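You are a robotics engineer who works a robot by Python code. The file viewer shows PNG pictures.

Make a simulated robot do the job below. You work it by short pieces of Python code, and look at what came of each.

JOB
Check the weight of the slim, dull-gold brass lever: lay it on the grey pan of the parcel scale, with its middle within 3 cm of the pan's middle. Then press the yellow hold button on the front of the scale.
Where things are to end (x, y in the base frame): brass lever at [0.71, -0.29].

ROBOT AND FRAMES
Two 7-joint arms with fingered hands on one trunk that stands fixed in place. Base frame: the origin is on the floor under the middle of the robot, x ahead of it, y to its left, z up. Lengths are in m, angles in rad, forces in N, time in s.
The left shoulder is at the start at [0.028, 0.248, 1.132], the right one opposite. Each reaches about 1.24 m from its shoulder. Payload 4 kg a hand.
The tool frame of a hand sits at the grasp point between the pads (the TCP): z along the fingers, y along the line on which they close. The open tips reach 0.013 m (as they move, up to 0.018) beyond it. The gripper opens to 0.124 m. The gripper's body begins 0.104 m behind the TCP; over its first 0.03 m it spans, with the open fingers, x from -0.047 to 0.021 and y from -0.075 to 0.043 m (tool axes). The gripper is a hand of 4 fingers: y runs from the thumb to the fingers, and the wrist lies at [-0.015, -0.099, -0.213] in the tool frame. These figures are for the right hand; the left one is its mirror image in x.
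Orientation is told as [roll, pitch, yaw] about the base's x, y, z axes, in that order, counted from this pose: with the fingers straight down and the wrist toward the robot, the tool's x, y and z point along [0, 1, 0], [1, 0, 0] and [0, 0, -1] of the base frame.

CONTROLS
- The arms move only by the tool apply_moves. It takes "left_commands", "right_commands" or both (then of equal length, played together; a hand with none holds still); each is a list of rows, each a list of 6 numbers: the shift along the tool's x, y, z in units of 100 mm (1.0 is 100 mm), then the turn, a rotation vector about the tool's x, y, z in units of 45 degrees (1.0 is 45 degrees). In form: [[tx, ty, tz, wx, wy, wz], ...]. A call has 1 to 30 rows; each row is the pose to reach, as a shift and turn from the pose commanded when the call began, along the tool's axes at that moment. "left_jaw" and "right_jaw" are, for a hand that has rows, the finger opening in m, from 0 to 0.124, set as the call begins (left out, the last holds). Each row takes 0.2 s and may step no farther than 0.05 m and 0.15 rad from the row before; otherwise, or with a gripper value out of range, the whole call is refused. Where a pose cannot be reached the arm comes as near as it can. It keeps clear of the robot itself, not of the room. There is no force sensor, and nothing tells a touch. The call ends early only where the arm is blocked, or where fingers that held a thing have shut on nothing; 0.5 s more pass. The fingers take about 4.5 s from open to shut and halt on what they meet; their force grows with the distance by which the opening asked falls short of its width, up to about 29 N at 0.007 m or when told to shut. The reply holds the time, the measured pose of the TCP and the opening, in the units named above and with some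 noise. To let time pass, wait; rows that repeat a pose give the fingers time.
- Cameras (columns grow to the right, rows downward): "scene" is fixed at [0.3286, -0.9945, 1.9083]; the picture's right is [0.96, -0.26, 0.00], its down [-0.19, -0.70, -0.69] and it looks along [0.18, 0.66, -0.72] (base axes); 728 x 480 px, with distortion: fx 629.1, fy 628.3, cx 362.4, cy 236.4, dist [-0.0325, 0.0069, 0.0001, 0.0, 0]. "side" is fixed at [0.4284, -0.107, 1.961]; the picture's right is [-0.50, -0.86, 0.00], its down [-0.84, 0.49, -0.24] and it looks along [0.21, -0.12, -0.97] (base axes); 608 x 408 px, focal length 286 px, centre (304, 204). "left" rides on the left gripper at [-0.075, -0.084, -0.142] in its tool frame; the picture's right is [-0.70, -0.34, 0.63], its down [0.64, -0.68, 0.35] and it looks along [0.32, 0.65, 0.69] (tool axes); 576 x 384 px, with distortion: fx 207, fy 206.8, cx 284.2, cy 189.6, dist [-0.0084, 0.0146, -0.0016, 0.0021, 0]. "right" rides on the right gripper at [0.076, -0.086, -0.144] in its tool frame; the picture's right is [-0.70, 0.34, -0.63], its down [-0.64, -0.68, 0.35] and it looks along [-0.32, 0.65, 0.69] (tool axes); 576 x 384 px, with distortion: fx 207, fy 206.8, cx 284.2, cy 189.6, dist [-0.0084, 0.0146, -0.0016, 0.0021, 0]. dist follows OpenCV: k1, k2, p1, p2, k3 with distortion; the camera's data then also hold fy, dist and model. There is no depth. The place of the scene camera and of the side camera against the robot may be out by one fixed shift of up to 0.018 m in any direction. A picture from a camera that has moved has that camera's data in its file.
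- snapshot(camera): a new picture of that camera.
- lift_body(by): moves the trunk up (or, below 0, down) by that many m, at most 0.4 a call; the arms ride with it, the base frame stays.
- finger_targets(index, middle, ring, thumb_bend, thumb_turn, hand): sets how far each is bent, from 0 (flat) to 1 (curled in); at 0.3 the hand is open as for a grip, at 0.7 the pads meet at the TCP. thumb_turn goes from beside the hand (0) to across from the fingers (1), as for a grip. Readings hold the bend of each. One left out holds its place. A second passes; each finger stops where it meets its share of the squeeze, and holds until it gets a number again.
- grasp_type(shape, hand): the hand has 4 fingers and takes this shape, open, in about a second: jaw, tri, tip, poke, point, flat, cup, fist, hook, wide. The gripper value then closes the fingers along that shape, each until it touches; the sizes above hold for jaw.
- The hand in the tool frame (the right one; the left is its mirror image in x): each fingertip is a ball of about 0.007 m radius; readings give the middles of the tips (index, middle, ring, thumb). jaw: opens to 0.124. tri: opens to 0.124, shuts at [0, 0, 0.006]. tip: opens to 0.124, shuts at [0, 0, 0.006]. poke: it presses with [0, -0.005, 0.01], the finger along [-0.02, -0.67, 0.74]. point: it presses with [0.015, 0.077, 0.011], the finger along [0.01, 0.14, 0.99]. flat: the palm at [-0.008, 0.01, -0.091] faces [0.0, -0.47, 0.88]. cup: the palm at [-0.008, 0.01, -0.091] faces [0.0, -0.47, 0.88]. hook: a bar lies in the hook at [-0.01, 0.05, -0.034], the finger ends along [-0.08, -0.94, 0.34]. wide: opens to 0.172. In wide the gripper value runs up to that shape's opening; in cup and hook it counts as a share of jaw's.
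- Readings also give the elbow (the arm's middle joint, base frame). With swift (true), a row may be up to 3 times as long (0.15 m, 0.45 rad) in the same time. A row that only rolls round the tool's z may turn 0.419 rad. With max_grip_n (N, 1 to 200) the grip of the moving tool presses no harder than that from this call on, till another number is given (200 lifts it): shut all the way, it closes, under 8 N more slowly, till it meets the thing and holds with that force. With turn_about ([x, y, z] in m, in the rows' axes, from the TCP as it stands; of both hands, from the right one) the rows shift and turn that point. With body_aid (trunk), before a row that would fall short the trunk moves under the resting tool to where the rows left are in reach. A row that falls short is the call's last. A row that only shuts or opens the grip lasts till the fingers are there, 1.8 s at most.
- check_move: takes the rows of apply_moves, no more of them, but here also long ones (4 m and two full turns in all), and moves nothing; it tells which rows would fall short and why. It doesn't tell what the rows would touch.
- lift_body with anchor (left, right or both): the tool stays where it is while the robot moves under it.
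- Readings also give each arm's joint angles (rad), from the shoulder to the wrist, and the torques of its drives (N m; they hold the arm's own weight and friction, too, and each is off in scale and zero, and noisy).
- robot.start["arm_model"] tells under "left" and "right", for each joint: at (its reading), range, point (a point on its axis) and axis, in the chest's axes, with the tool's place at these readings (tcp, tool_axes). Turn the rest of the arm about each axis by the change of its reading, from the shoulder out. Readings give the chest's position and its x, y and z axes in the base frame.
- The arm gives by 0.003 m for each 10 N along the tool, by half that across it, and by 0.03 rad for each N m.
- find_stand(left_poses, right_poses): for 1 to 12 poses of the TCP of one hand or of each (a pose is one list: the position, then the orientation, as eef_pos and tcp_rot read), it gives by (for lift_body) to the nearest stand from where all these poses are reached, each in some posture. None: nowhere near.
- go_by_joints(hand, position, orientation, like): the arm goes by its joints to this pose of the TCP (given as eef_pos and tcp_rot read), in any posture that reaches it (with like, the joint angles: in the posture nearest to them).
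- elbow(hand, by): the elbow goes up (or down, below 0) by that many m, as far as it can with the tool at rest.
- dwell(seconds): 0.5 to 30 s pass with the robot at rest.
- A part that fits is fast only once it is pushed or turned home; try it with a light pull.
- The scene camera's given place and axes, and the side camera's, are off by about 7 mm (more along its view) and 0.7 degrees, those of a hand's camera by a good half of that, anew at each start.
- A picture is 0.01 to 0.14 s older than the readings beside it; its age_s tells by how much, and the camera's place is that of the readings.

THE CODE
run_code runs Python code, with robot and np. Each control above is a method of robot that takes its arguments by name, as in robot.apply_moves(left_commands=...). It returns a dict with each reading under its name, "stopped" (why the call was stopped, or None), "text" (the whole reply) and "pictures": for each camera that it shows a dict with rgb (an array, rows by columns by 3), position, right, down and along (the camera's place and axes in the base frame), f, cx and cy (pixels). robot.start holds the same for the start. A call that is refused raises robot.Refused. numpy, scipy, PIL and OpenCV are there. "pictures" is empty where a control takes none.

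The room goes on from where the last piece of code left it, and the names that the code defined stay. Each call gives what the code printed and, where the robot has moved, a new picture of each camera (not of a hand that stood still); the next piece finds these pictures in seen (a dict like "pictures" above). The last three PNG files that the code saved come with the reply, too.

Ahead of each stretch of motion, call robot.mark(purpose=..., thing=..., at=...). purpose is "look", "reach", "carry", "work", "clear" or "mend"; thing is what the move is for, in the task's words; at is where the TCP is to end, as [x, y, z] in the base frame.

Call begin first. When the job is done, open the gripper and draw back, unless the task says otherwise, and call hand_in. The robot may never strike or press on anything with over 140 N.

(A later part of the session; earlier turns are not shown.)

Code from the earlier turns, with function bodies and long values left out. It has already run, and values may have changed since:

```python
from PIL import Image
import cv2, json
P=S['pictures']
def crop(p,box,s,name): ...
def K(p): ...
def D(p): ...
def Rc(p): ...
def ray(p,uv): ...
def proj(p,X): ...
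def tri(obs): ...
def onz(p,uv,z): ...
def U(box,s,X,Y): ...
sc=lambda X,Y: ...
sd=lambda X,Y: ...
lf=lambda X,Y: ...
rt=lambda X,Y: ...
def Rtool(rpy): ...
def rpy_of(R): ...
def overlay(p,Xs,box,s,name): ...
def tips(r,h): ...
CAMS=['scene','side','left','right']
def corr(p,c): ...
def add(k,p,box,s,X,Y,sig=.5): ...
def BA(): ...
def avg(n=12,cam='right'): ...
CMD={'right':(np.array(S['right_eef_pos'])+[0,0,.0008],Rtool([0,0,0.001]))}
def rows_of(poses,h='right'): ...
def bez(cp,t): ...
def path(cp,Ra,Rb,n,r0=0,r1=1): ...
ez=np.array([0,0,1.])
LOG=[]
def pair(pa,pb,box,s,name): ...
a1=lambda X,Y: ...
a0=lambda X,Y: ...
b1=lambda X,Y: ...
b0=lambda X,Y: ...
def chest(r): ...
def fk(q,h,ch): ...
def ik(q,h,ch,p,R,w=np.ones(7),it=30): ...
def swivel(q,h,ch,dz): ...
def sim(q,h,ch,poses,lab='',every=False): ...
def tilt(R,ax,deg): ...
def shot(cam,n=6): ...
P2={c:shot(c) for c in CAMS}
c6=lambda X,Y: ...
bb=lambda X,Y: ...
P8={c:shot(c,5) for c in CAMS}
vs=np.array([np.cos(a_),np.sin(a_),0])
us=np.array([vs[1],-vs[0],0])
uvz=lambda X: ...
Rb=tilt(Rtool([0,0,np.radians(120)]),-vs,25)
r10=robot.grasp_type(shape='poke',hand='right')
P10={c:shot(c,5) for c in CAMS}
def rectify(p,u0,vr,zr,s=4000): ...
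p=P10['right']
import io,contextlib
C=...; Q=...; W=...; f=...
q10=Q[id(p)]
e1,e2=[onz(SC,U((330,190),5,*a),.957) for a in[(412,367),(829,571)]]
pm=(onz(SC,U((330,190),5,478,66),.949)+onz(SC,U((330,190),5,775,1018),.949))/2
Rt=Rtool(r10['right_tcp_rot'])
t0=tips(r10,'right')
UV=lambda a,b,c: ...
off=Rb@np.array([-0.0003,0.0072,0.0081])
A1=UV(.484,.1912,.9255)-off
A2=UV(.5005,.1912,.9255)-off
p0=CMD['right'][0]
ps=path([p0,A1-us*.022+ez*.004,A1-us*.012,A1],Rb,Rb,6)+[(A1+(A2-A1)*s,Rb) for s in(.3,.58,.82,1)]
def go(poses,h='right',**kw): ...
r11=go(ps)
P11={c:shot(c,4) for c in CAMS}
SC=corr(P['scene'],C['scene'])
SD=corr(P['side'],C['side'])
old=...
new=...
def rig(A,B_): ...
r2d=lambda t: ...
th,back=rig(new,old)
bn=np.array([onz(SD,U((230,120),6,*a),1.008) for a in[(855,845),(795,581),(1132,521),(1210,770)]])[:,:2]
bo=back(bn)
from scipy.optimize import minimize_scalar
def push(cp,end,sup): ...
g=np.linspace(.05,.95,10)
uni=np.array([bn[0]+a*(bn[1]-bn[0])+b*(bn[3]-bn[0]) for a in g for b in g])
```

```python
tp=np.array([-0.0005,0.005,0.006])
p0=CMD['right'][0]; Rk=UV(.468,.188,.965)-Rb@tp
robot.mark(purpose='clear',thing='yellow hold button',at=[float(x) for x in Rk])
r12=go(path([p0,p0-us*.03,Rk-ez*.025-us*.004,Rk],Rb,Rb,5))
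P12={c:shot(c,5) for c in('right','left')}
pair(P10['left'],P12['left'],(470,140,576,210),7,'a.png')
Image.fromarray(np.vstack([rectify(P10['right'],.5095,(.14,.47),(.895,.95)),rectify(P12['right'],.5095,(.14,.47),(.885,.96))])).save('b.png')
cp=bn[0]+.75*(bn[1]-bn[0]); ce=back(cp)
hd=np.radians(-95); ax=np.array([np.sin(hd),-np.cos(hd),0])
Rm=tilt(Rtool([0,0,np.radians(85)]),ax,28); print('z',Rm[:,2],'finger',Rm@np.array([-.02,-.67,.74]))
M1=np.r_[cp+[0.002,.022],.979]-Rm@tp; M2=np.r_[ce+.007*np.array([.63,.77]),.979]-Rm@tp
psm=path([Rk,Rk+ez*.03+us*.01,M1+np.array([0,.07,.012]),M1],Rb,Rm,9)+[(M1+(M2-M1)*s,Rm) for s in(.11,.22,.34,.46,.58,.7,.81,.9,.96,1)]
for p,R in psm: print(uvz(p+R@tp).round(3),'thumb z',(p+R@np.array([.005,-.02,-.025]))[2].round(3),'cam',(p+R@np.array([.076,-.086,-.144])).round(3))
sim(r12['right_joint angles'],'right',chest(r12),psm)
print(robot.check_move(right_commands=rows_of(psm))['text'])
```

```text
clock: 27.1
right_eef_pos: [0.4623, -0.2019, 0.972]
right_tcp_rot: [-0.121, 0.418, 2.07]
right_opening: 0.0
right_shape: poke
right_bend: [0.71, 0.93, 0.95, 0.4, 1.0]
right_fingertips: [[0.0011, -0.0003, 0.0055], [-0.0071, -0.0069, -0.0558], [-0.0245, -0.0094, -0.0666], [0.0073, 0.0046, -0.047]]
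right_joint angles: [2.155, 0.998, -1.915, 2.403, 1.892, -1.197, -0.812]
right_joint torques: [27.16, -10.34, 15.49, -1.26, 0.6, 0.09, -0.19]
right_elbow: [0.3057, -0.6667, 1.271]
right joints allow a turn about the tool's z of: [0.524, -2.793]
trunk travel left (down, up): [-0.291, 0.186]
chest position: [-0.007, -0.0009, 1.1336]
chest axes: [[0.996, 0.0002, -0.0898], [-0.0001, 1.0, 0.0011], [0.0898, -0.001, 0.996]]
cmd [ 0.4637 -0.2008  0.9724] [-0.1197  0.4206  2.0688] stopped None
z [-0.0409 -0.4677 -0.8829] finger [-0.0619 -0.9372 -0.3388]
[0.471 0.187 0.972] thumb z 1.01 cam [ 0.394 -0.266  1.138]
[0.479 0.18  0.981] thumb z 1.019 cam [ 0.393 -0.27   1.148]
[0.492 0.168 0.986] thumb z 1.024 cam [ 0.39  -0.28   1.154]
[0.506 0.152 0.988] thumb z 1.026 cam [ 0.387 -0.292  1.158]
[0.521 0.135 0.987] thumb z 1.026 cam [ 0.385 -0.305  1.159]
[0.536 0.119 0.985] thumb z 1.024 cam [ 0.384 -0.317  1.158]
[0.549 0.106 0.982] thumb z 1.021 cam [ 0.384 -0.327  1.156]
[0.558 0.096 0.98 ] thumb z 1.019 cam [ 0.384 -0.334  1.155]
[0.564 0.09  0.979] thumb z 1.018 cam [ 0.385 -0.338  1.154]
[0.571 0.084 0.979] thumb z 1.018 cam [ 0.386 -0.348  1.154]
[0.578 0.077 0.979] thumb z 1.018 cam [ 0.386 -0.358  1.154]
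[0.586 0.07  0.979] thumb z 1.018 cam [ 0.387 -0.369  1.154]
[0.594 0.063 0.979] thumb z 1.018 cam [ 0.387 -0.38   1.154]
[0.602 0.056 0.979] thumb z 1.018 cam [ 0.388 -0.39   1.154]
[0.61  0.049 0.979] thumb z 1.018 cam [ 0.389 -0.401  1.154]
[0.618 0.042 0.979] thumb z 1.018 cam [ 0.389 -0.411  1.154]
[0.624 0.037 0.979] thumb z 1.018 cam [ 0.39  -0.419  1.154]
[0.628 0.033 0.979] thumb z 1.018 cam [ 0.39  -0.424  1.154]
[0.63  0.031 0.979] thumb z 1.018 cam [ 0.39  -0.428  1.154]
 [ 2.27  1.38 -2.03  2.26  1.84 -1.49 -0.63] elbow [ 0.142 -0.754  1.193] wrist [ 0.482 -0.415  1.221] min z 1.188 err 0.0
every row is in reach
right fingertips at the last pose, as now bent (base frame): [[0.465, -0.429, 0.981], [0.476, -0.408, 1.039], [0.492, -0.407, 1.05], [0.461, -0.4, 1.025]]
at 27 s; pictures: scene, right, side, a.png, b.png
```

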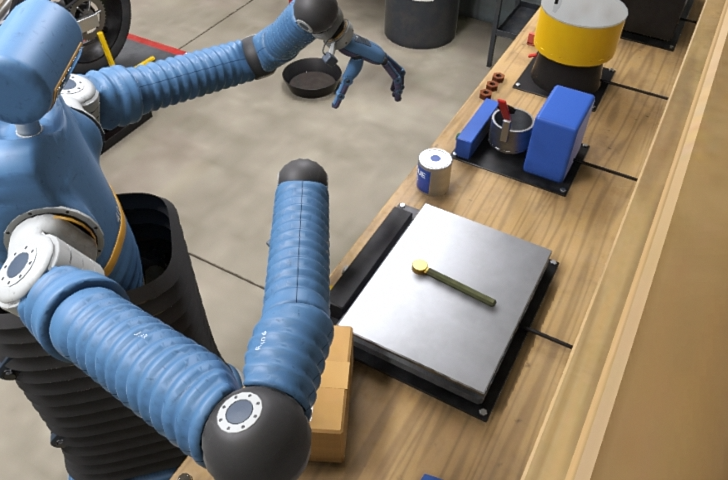

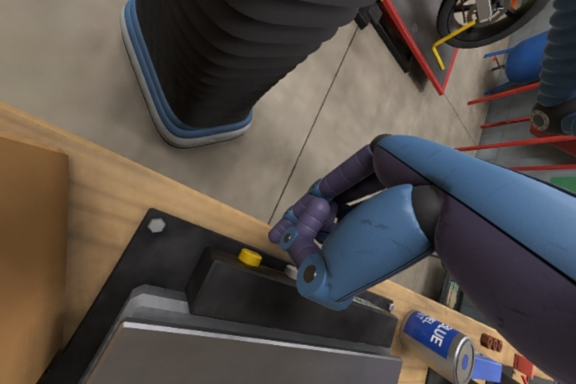

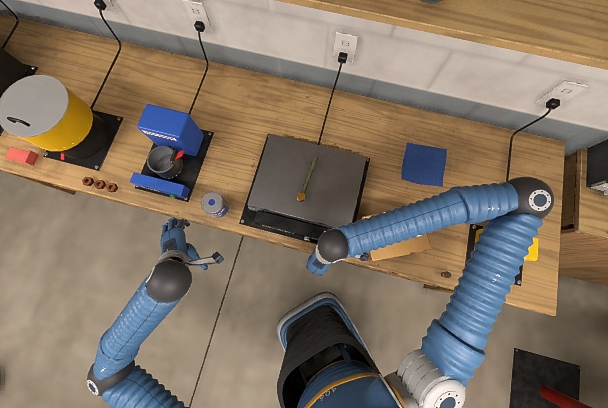

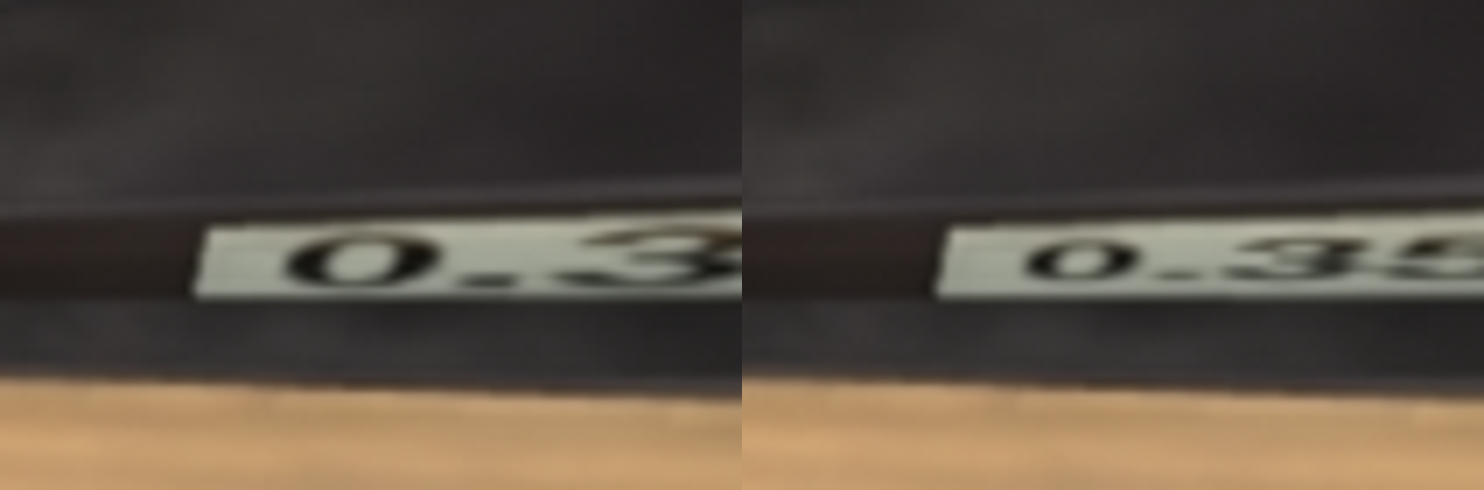

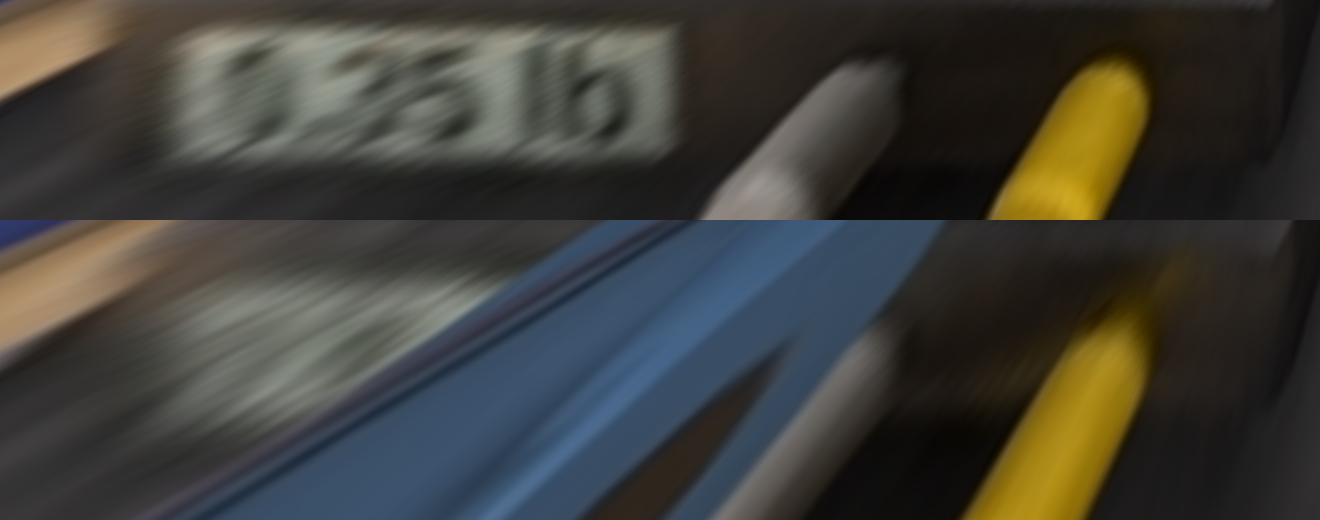

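```python
pl=[uvz(onz(SD,bb(*a),.903)) for a in[(668,575),(642,762),(867,822)]]; print(pl,(pl[1][1]+pl[2][1])/2)
for z in(.98,1.0,1.02,1.05,1.1,1.15):
    t=np.array([uvz(onz(SD,bb(*a),z)) for a in[(750,587),(740,682),(935,632),(932,722)]]); print(z,t.mean(0),t[:,1].min(),t[:,1].max(),t[:,0].min(),t[:,0].max())
crop(P2['side'],(440,200,570,310),8,'a.png')
print(proj(SC,[UV(.65,-.35,z) for z in(1.0,1.05,1.1,1.15)]))
```

```text
[array([ 0.7136, -0.3224,  0.903 ]), array([ 0.5383, -0.3205,  0.903 ]), array([ 0.5371, -0.5192,  0.903 ])] -0.4198300630538525
0.98 [ 0.6572 -0.4299  0.98  ] -0.5099677821504428 -0.3510845896232569 0.6133741274715206 0.697832074087458
1.0 [ 0.6515 -0.4163  1.    ] -0.4947105461474357 -0.3391001454643352 0.6086160658105676 0.6913342860623991
1.02 [ 0.6459 -0.4027  1.02  ] -0.4794533101444285 -0.3271157013054135 0.6038580041496145 0.6848364980373403
1.05 [ 0.6374 -0.3823  1.05  ] -0.4565674561399177 -0.3091390350670309 0.5967209116581851 0.675089815999752
1.1 [ 0.6232 -0.3483  1.1   ] -0.4184243661323996 -0.2791779246697265 0.5848257575058026 0.6588453459371049
1.15 [ 0.6091 -0.3143  1.15  ] -0.3802812761248818 -0.2492168142724223 0.5729306033534199 0.6426008758744579
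[[210.4809 580.8146]
 [203.4895 569.257 ]
 [195.813  556.5506]
 [187.3467 542.5162]]
at 27 s; pictures: a.png
```

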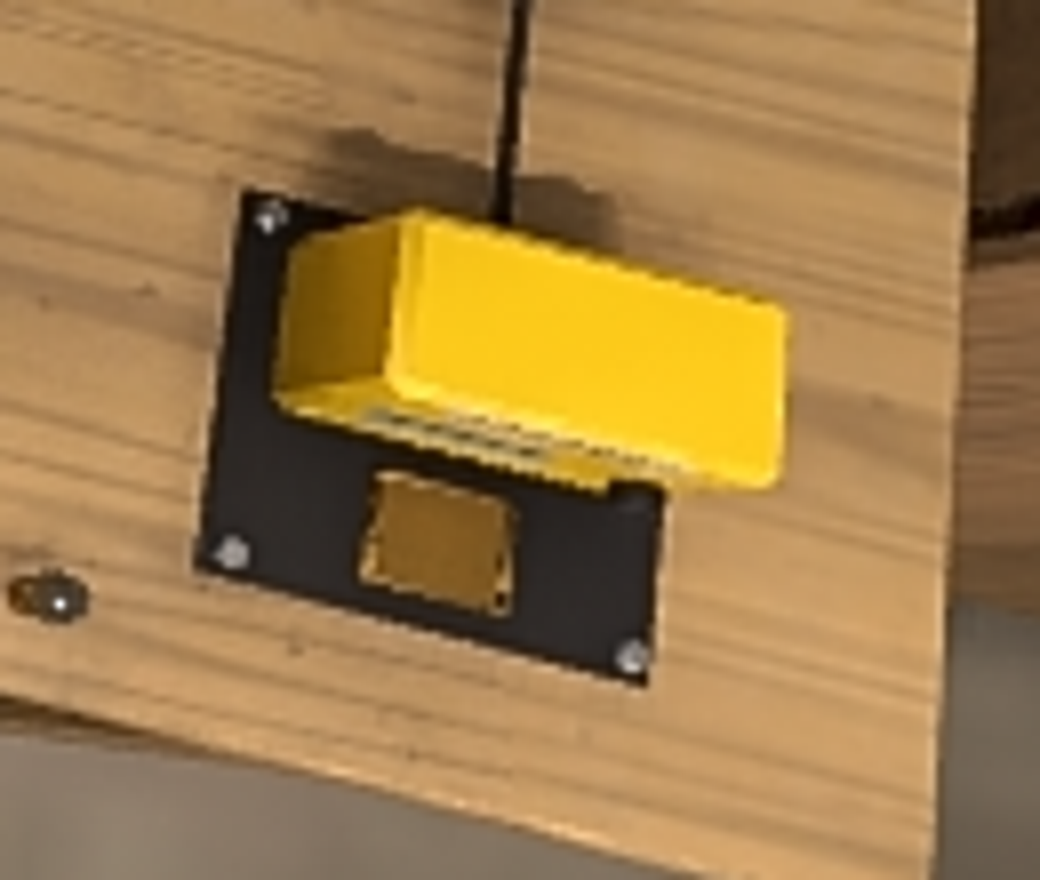

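```python
robot.mark(purpose='mend',thing='cardboard box',at=[float(x) for x in M2])
r13=go(psm)
P13={c:shot(c,4) for c in CAMS}
def ov2(p,polys,box,s):
    q=corr(p,C[p['name']]); im=Image.fromarray(p['rgb']).crop(box); im=np.array(im.resize((im.width*s,im.height*s),Image.BICUBIC))
    for Xs,col in polys:
        uv=(proj(q,np.array(Xs))-box[:2]+.5)*s-.5; cv2.polylines(im,[uv.round().astype(np.int32)],True,col,1)
    return im
polys=[(np.c_[bo,[1.008]*4],(0,255,0)),(np.c_[bo,[.9]*4],(0,160,0)),(np.c_[bn,[1.008]*4],(255,0,0))]
Image.fromarray(ov2(P13['side'],polys,(330,170,460,290),7)).save('a.png'); Image.fromarray(ov2(P13['scene'],polys,(200,280,420,480),4)).save('b.png')
```

```text
clock: 31.2
right_eef_pos: [0.4662, -0.4266, 0.9859]
right_tcp_rot: [0.006, 0.486, 1.489]
right_opening: 0.0
right_shape: poke
right_bend: [0.71, 0.93, 0.95, 0.4, 1.0]
right_fingertips: [[-0.0004, 0.0004, 0.005], [-0.0071, -0.0069, -0.0558], [-0.0245, -0.0094, -0.0666], [0.0073, 0.0046, -0.047]]
right_joint angles: [2.241, 1.396, -1.979, 2.272, 1.847, -1.508, -0.625]
right_joint torques: [19.97, -16.18, 15.95, -0.76, 0.45, -1.05, -0.32]
right_elbow: [0.1398, -0.7534, 1.1873]
right joints allow a turn about the tool's z of: [1.047, -2.094]
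trunk travel left (down, up): [-0.291, 0.186]
chest position: [-0.0078, -0.0028, 1.1338]
chest axes: [[0.996, 0.0002, -0.0891], [-0.0001, 1.0, 0.0017], [0.0891, -0.0017, 0.996]]
cmd [ 0.4665 -0.4261  0.9866] [0.     0.4887 1.4835] stopped None
at 31 s; pictures: scene, right, side, a.png, b.png
```

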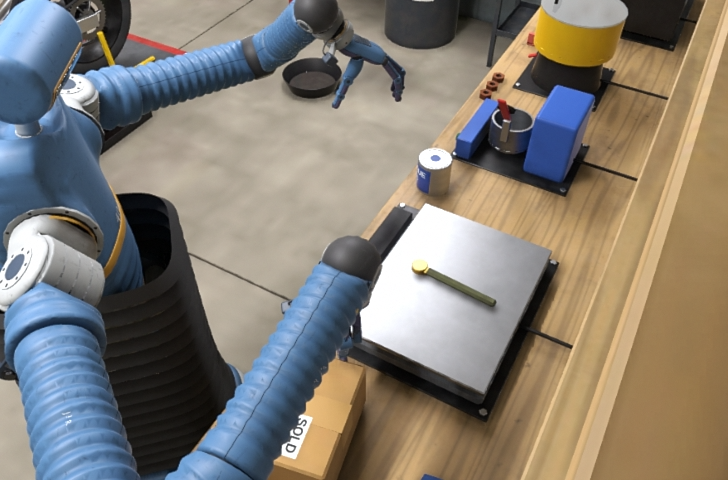

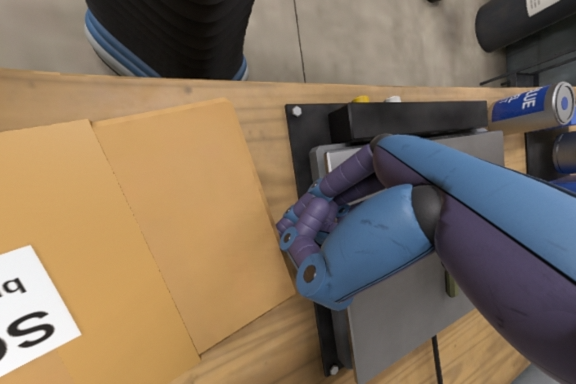

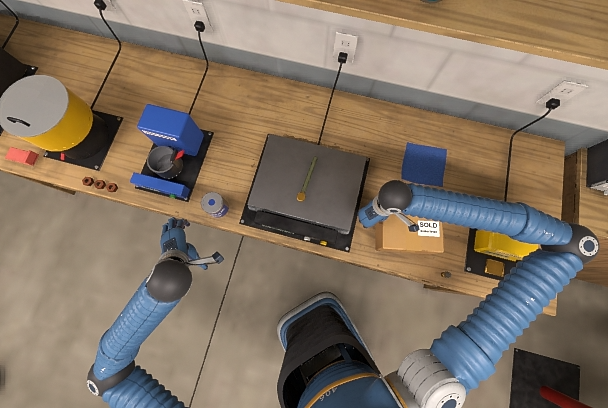

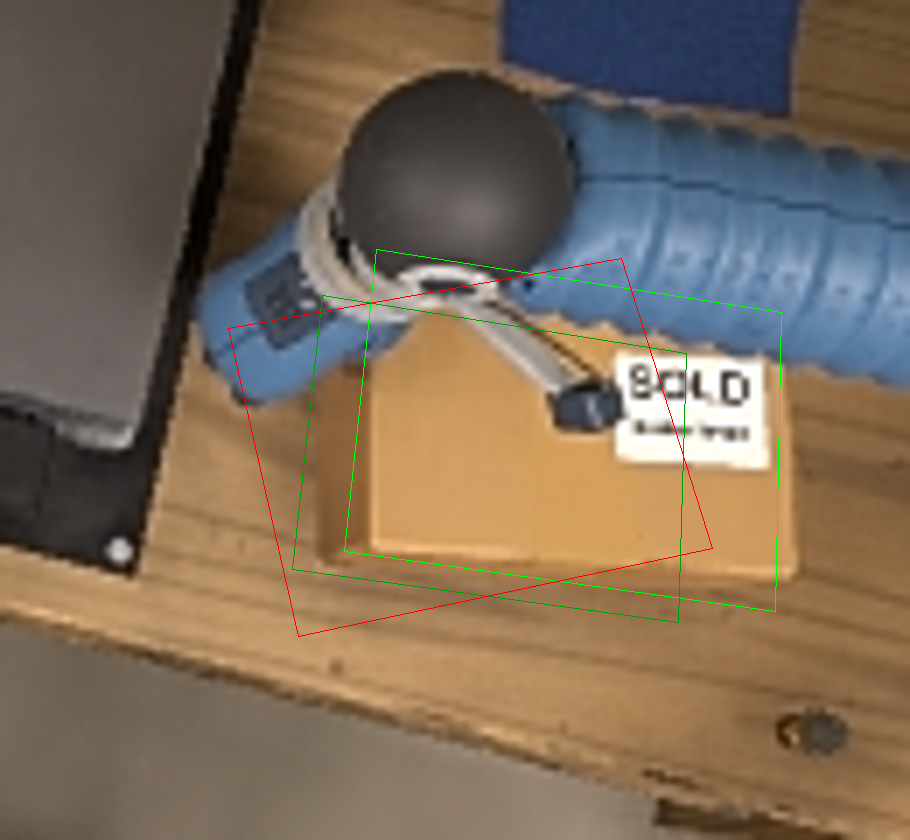

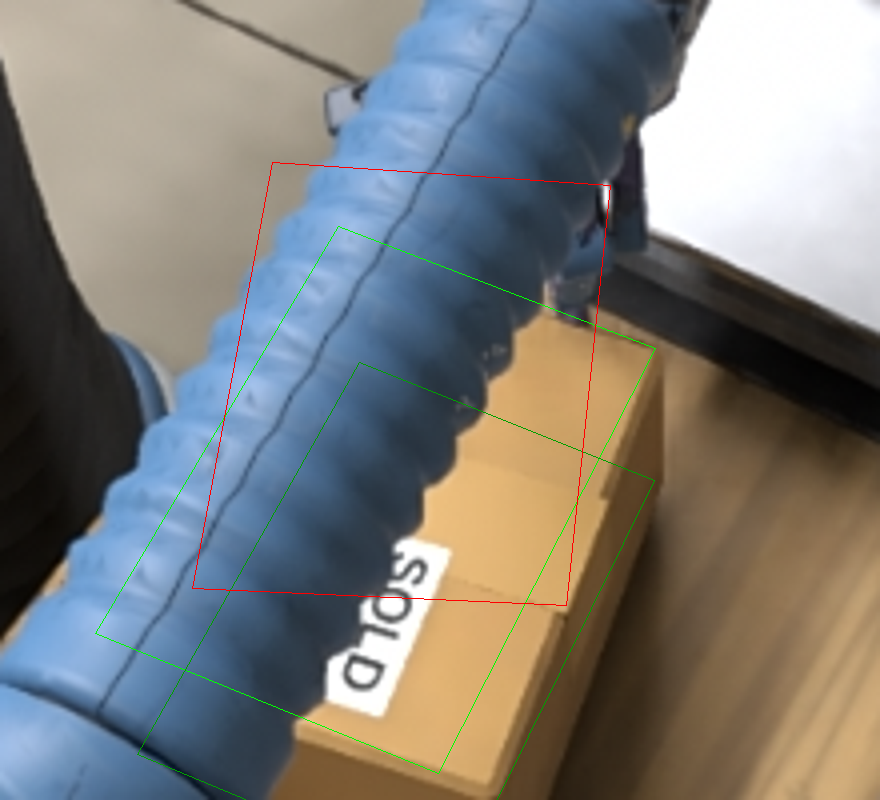

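```python
Fp=np.array([.53,-.15,1.09]); Rf=Rtool([0,0,np.radians(55)])
psf=path([M2,M2+np.array([.005,.06,.02]),Fp+np.array([-.03,-.13,-.005]),Fp],Rm,Rf,12,.1,1)
sim(r13['right_joint angles'],'right',chest(r13),psf)
ck=robot.check_move(right_commands=rows_of(psf))['text']; print(ck); assert ck.startswith('every row')
robot.mark(purpose='clear',thing='cardboard box and parcel scale',at=[float(x) for x in Fp])
r14=go(psf)
r15=robot.grasp_type(shape='jaw',hand='right'); print(r15['right_opening'],r15['right_shape'],r15['stopped'])
P15={c:shot(c,5) for c in CAMS}
Image.fromarray(rectify(P15['right'],.5095,(.14,.47),(.885,.96))).save('a.png')
pair(P['side'],P15['side'],(0,40,580,330),2,'b.png')
Image.fromarray(ov2(P15['side'],polys[:1],(230,120,460,290),5)).save('c.png')
```

```text
[ 2.27  1.02 -1.87  2.27  1.78 -0.93  0.3 ] elbow [ 0.28  -0.675  1.297] wrist [ 0.485 -0.24   1.303] min z 1.19 err 0.0
every row is in reach
right fingertips at the last pose, as now bent (base frame): [[0.529, -0.151, 1.085], [0.532, -0.162, 1.146], [0.543, -0.173, 1.157], [0.526, -0.143, 1.137]]
clock: 34.0
right_eef_pos: [0.5292, -0.1513, 1.0899]
right_tcp_rot: [0.0, 0.003, 0.963]
right_opening: 0.0
right_shape: poke
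right_bend: [0.71, 0.93, 0.95, 0.4, 1.0]
right_fingertips: [[0.0004, 0.0008, 0.0055], [-0.0071, -0.0069, -0.0558], [-0.0245, -0.0094, -0.0666], [0.0073, 0.0046, -0.047]]
right_joint angles: [2.299, 1.026, -1.885, 2.279, 1.798, -0.927, 0.293]
right_joint torques: [27.59, -12.43, 16.22, -3.37, 0.37, 0.5, -0.3]
right_elbow: [0.2754, -0.6762, 1.3035]
right joints allow a turn about the tool's z of: [2.967, -3.316]
trunk travel left (down, up): [-0.291, 0.186]
chest position: [-0.0073, -0.0018, 1.1331]
chest axes: [[0.996, 0.0, -0.0893], [0.0001, 1.0, 0.0008], [0.0893, -0.0008, 0.996]]
cmd [ 0.53 -0.15  1.09] [0.     0.     0.9599] stopped None
0.1137 jaw None
at 35 s; pictures: scene, right, side, a.png, c.png
```

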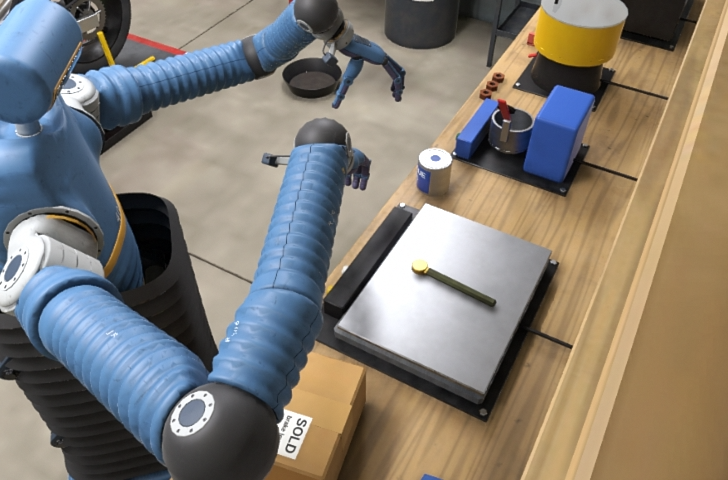

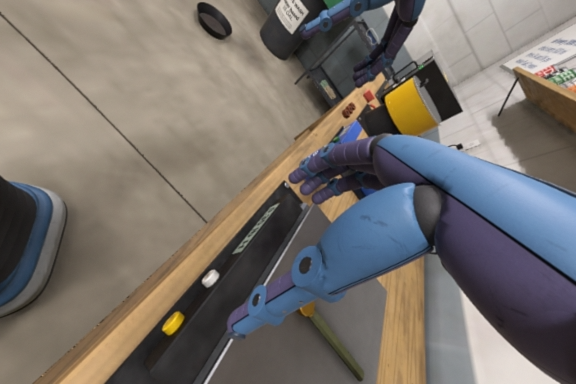

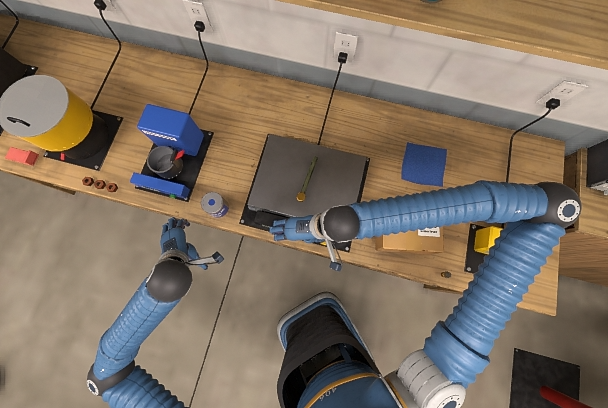

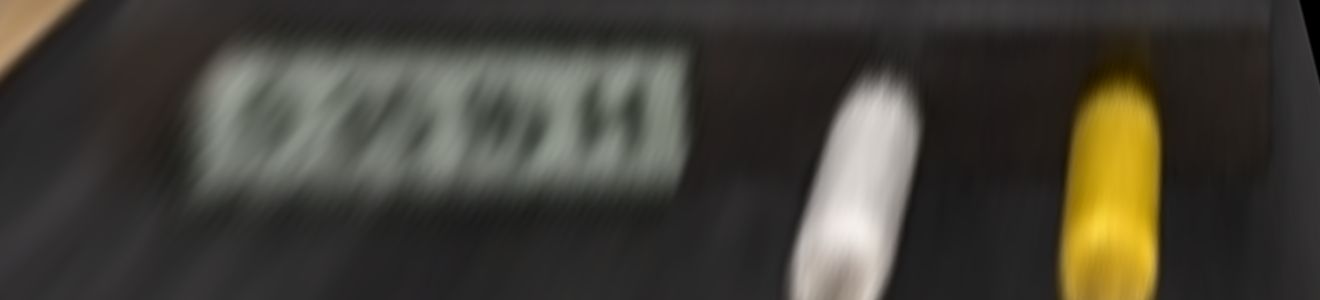

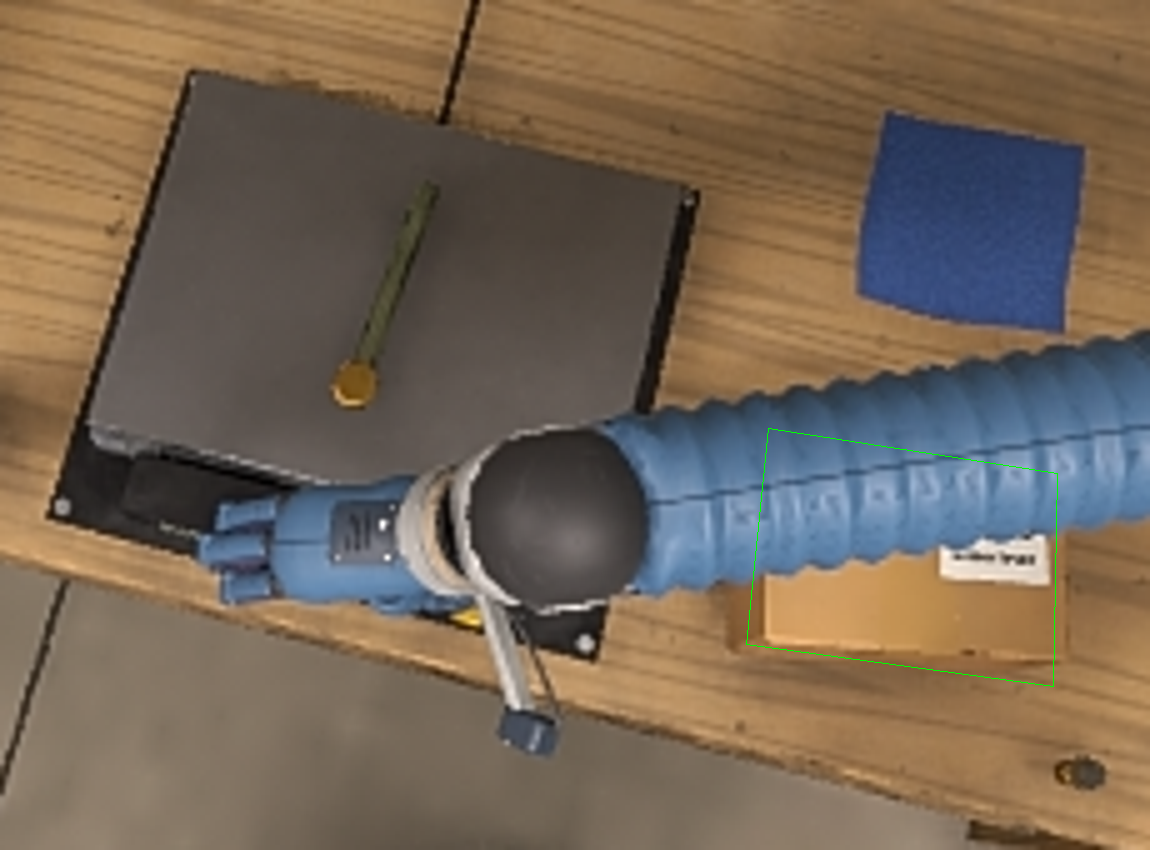

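```python
c5=lambda a,z:onz(SD,U((230,120),5,*a),z)
print('lever mid',(c5((347,407),.957)+c5((431,182),.957))/2,'pan mid',(c5((90,423),.949)+c5((684,186),.949))/2)
A=np.array([c5((765,642),1.008)[:2],c5((1069,663),1.008)[:2]]); t_,f_=rig(bo[[0,3]],A); print('box off',np.linalg.norm(f_(bo.mean(0))-bo.mean(0)),np.degrees(t_))
df=np.abs(P['side']['rgb'].astype(int)-P15['side']['rgb']).max(2); Image.fromarray(np.clip(df*3,0,255).astype(np.uint8)).resize((1216,816)).save('a.png')
crop(P15['left'],(470,140,576,210),7,'b.png')
```

```text
lever mid [ 0.7185 -0.2902  0.957 ] pan mid [ 0.713  -0.2899  0.949 ]
box off 0.011237233548101773 3.9011522208745975
at 35 s; pictures: a.png, b.png
```

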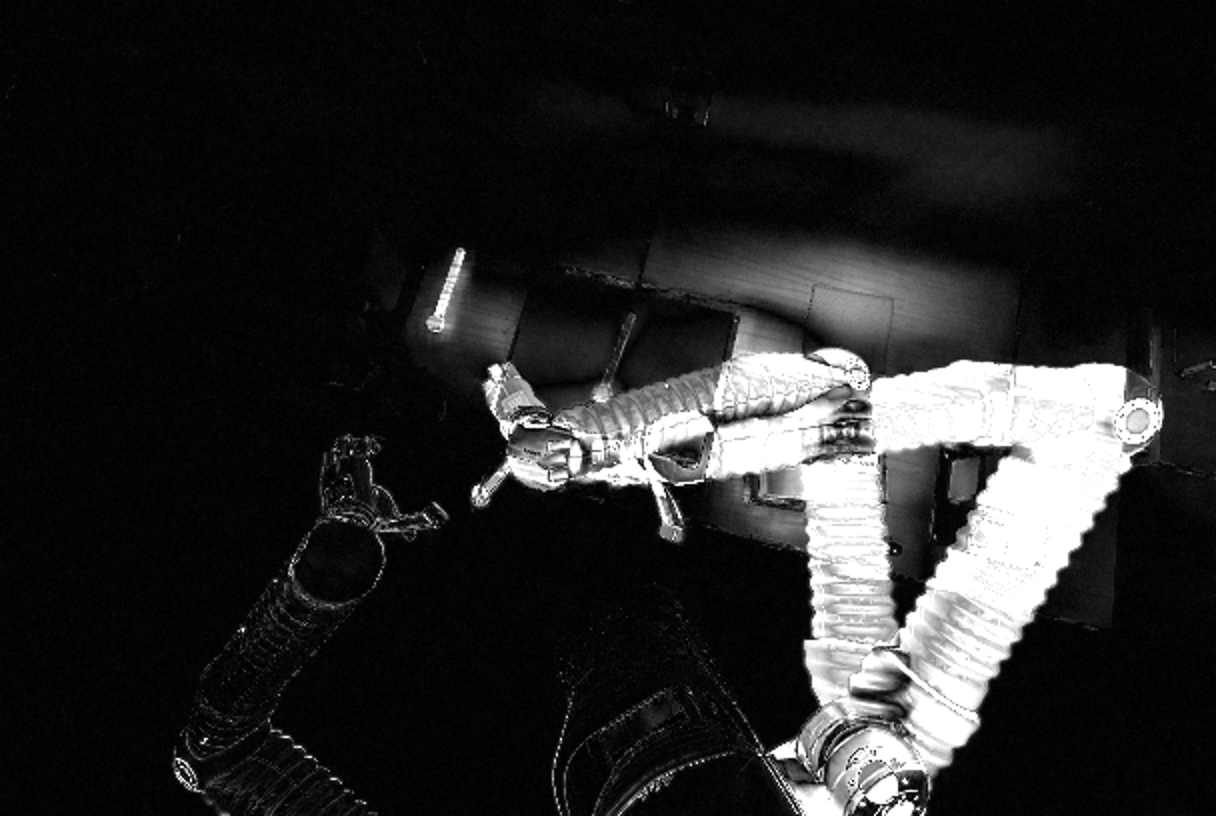

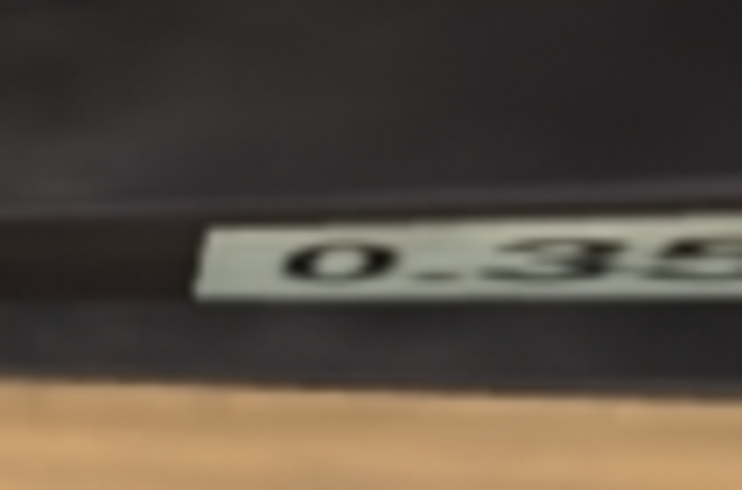

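Request:
hand_in()

```text
Handed in.
```

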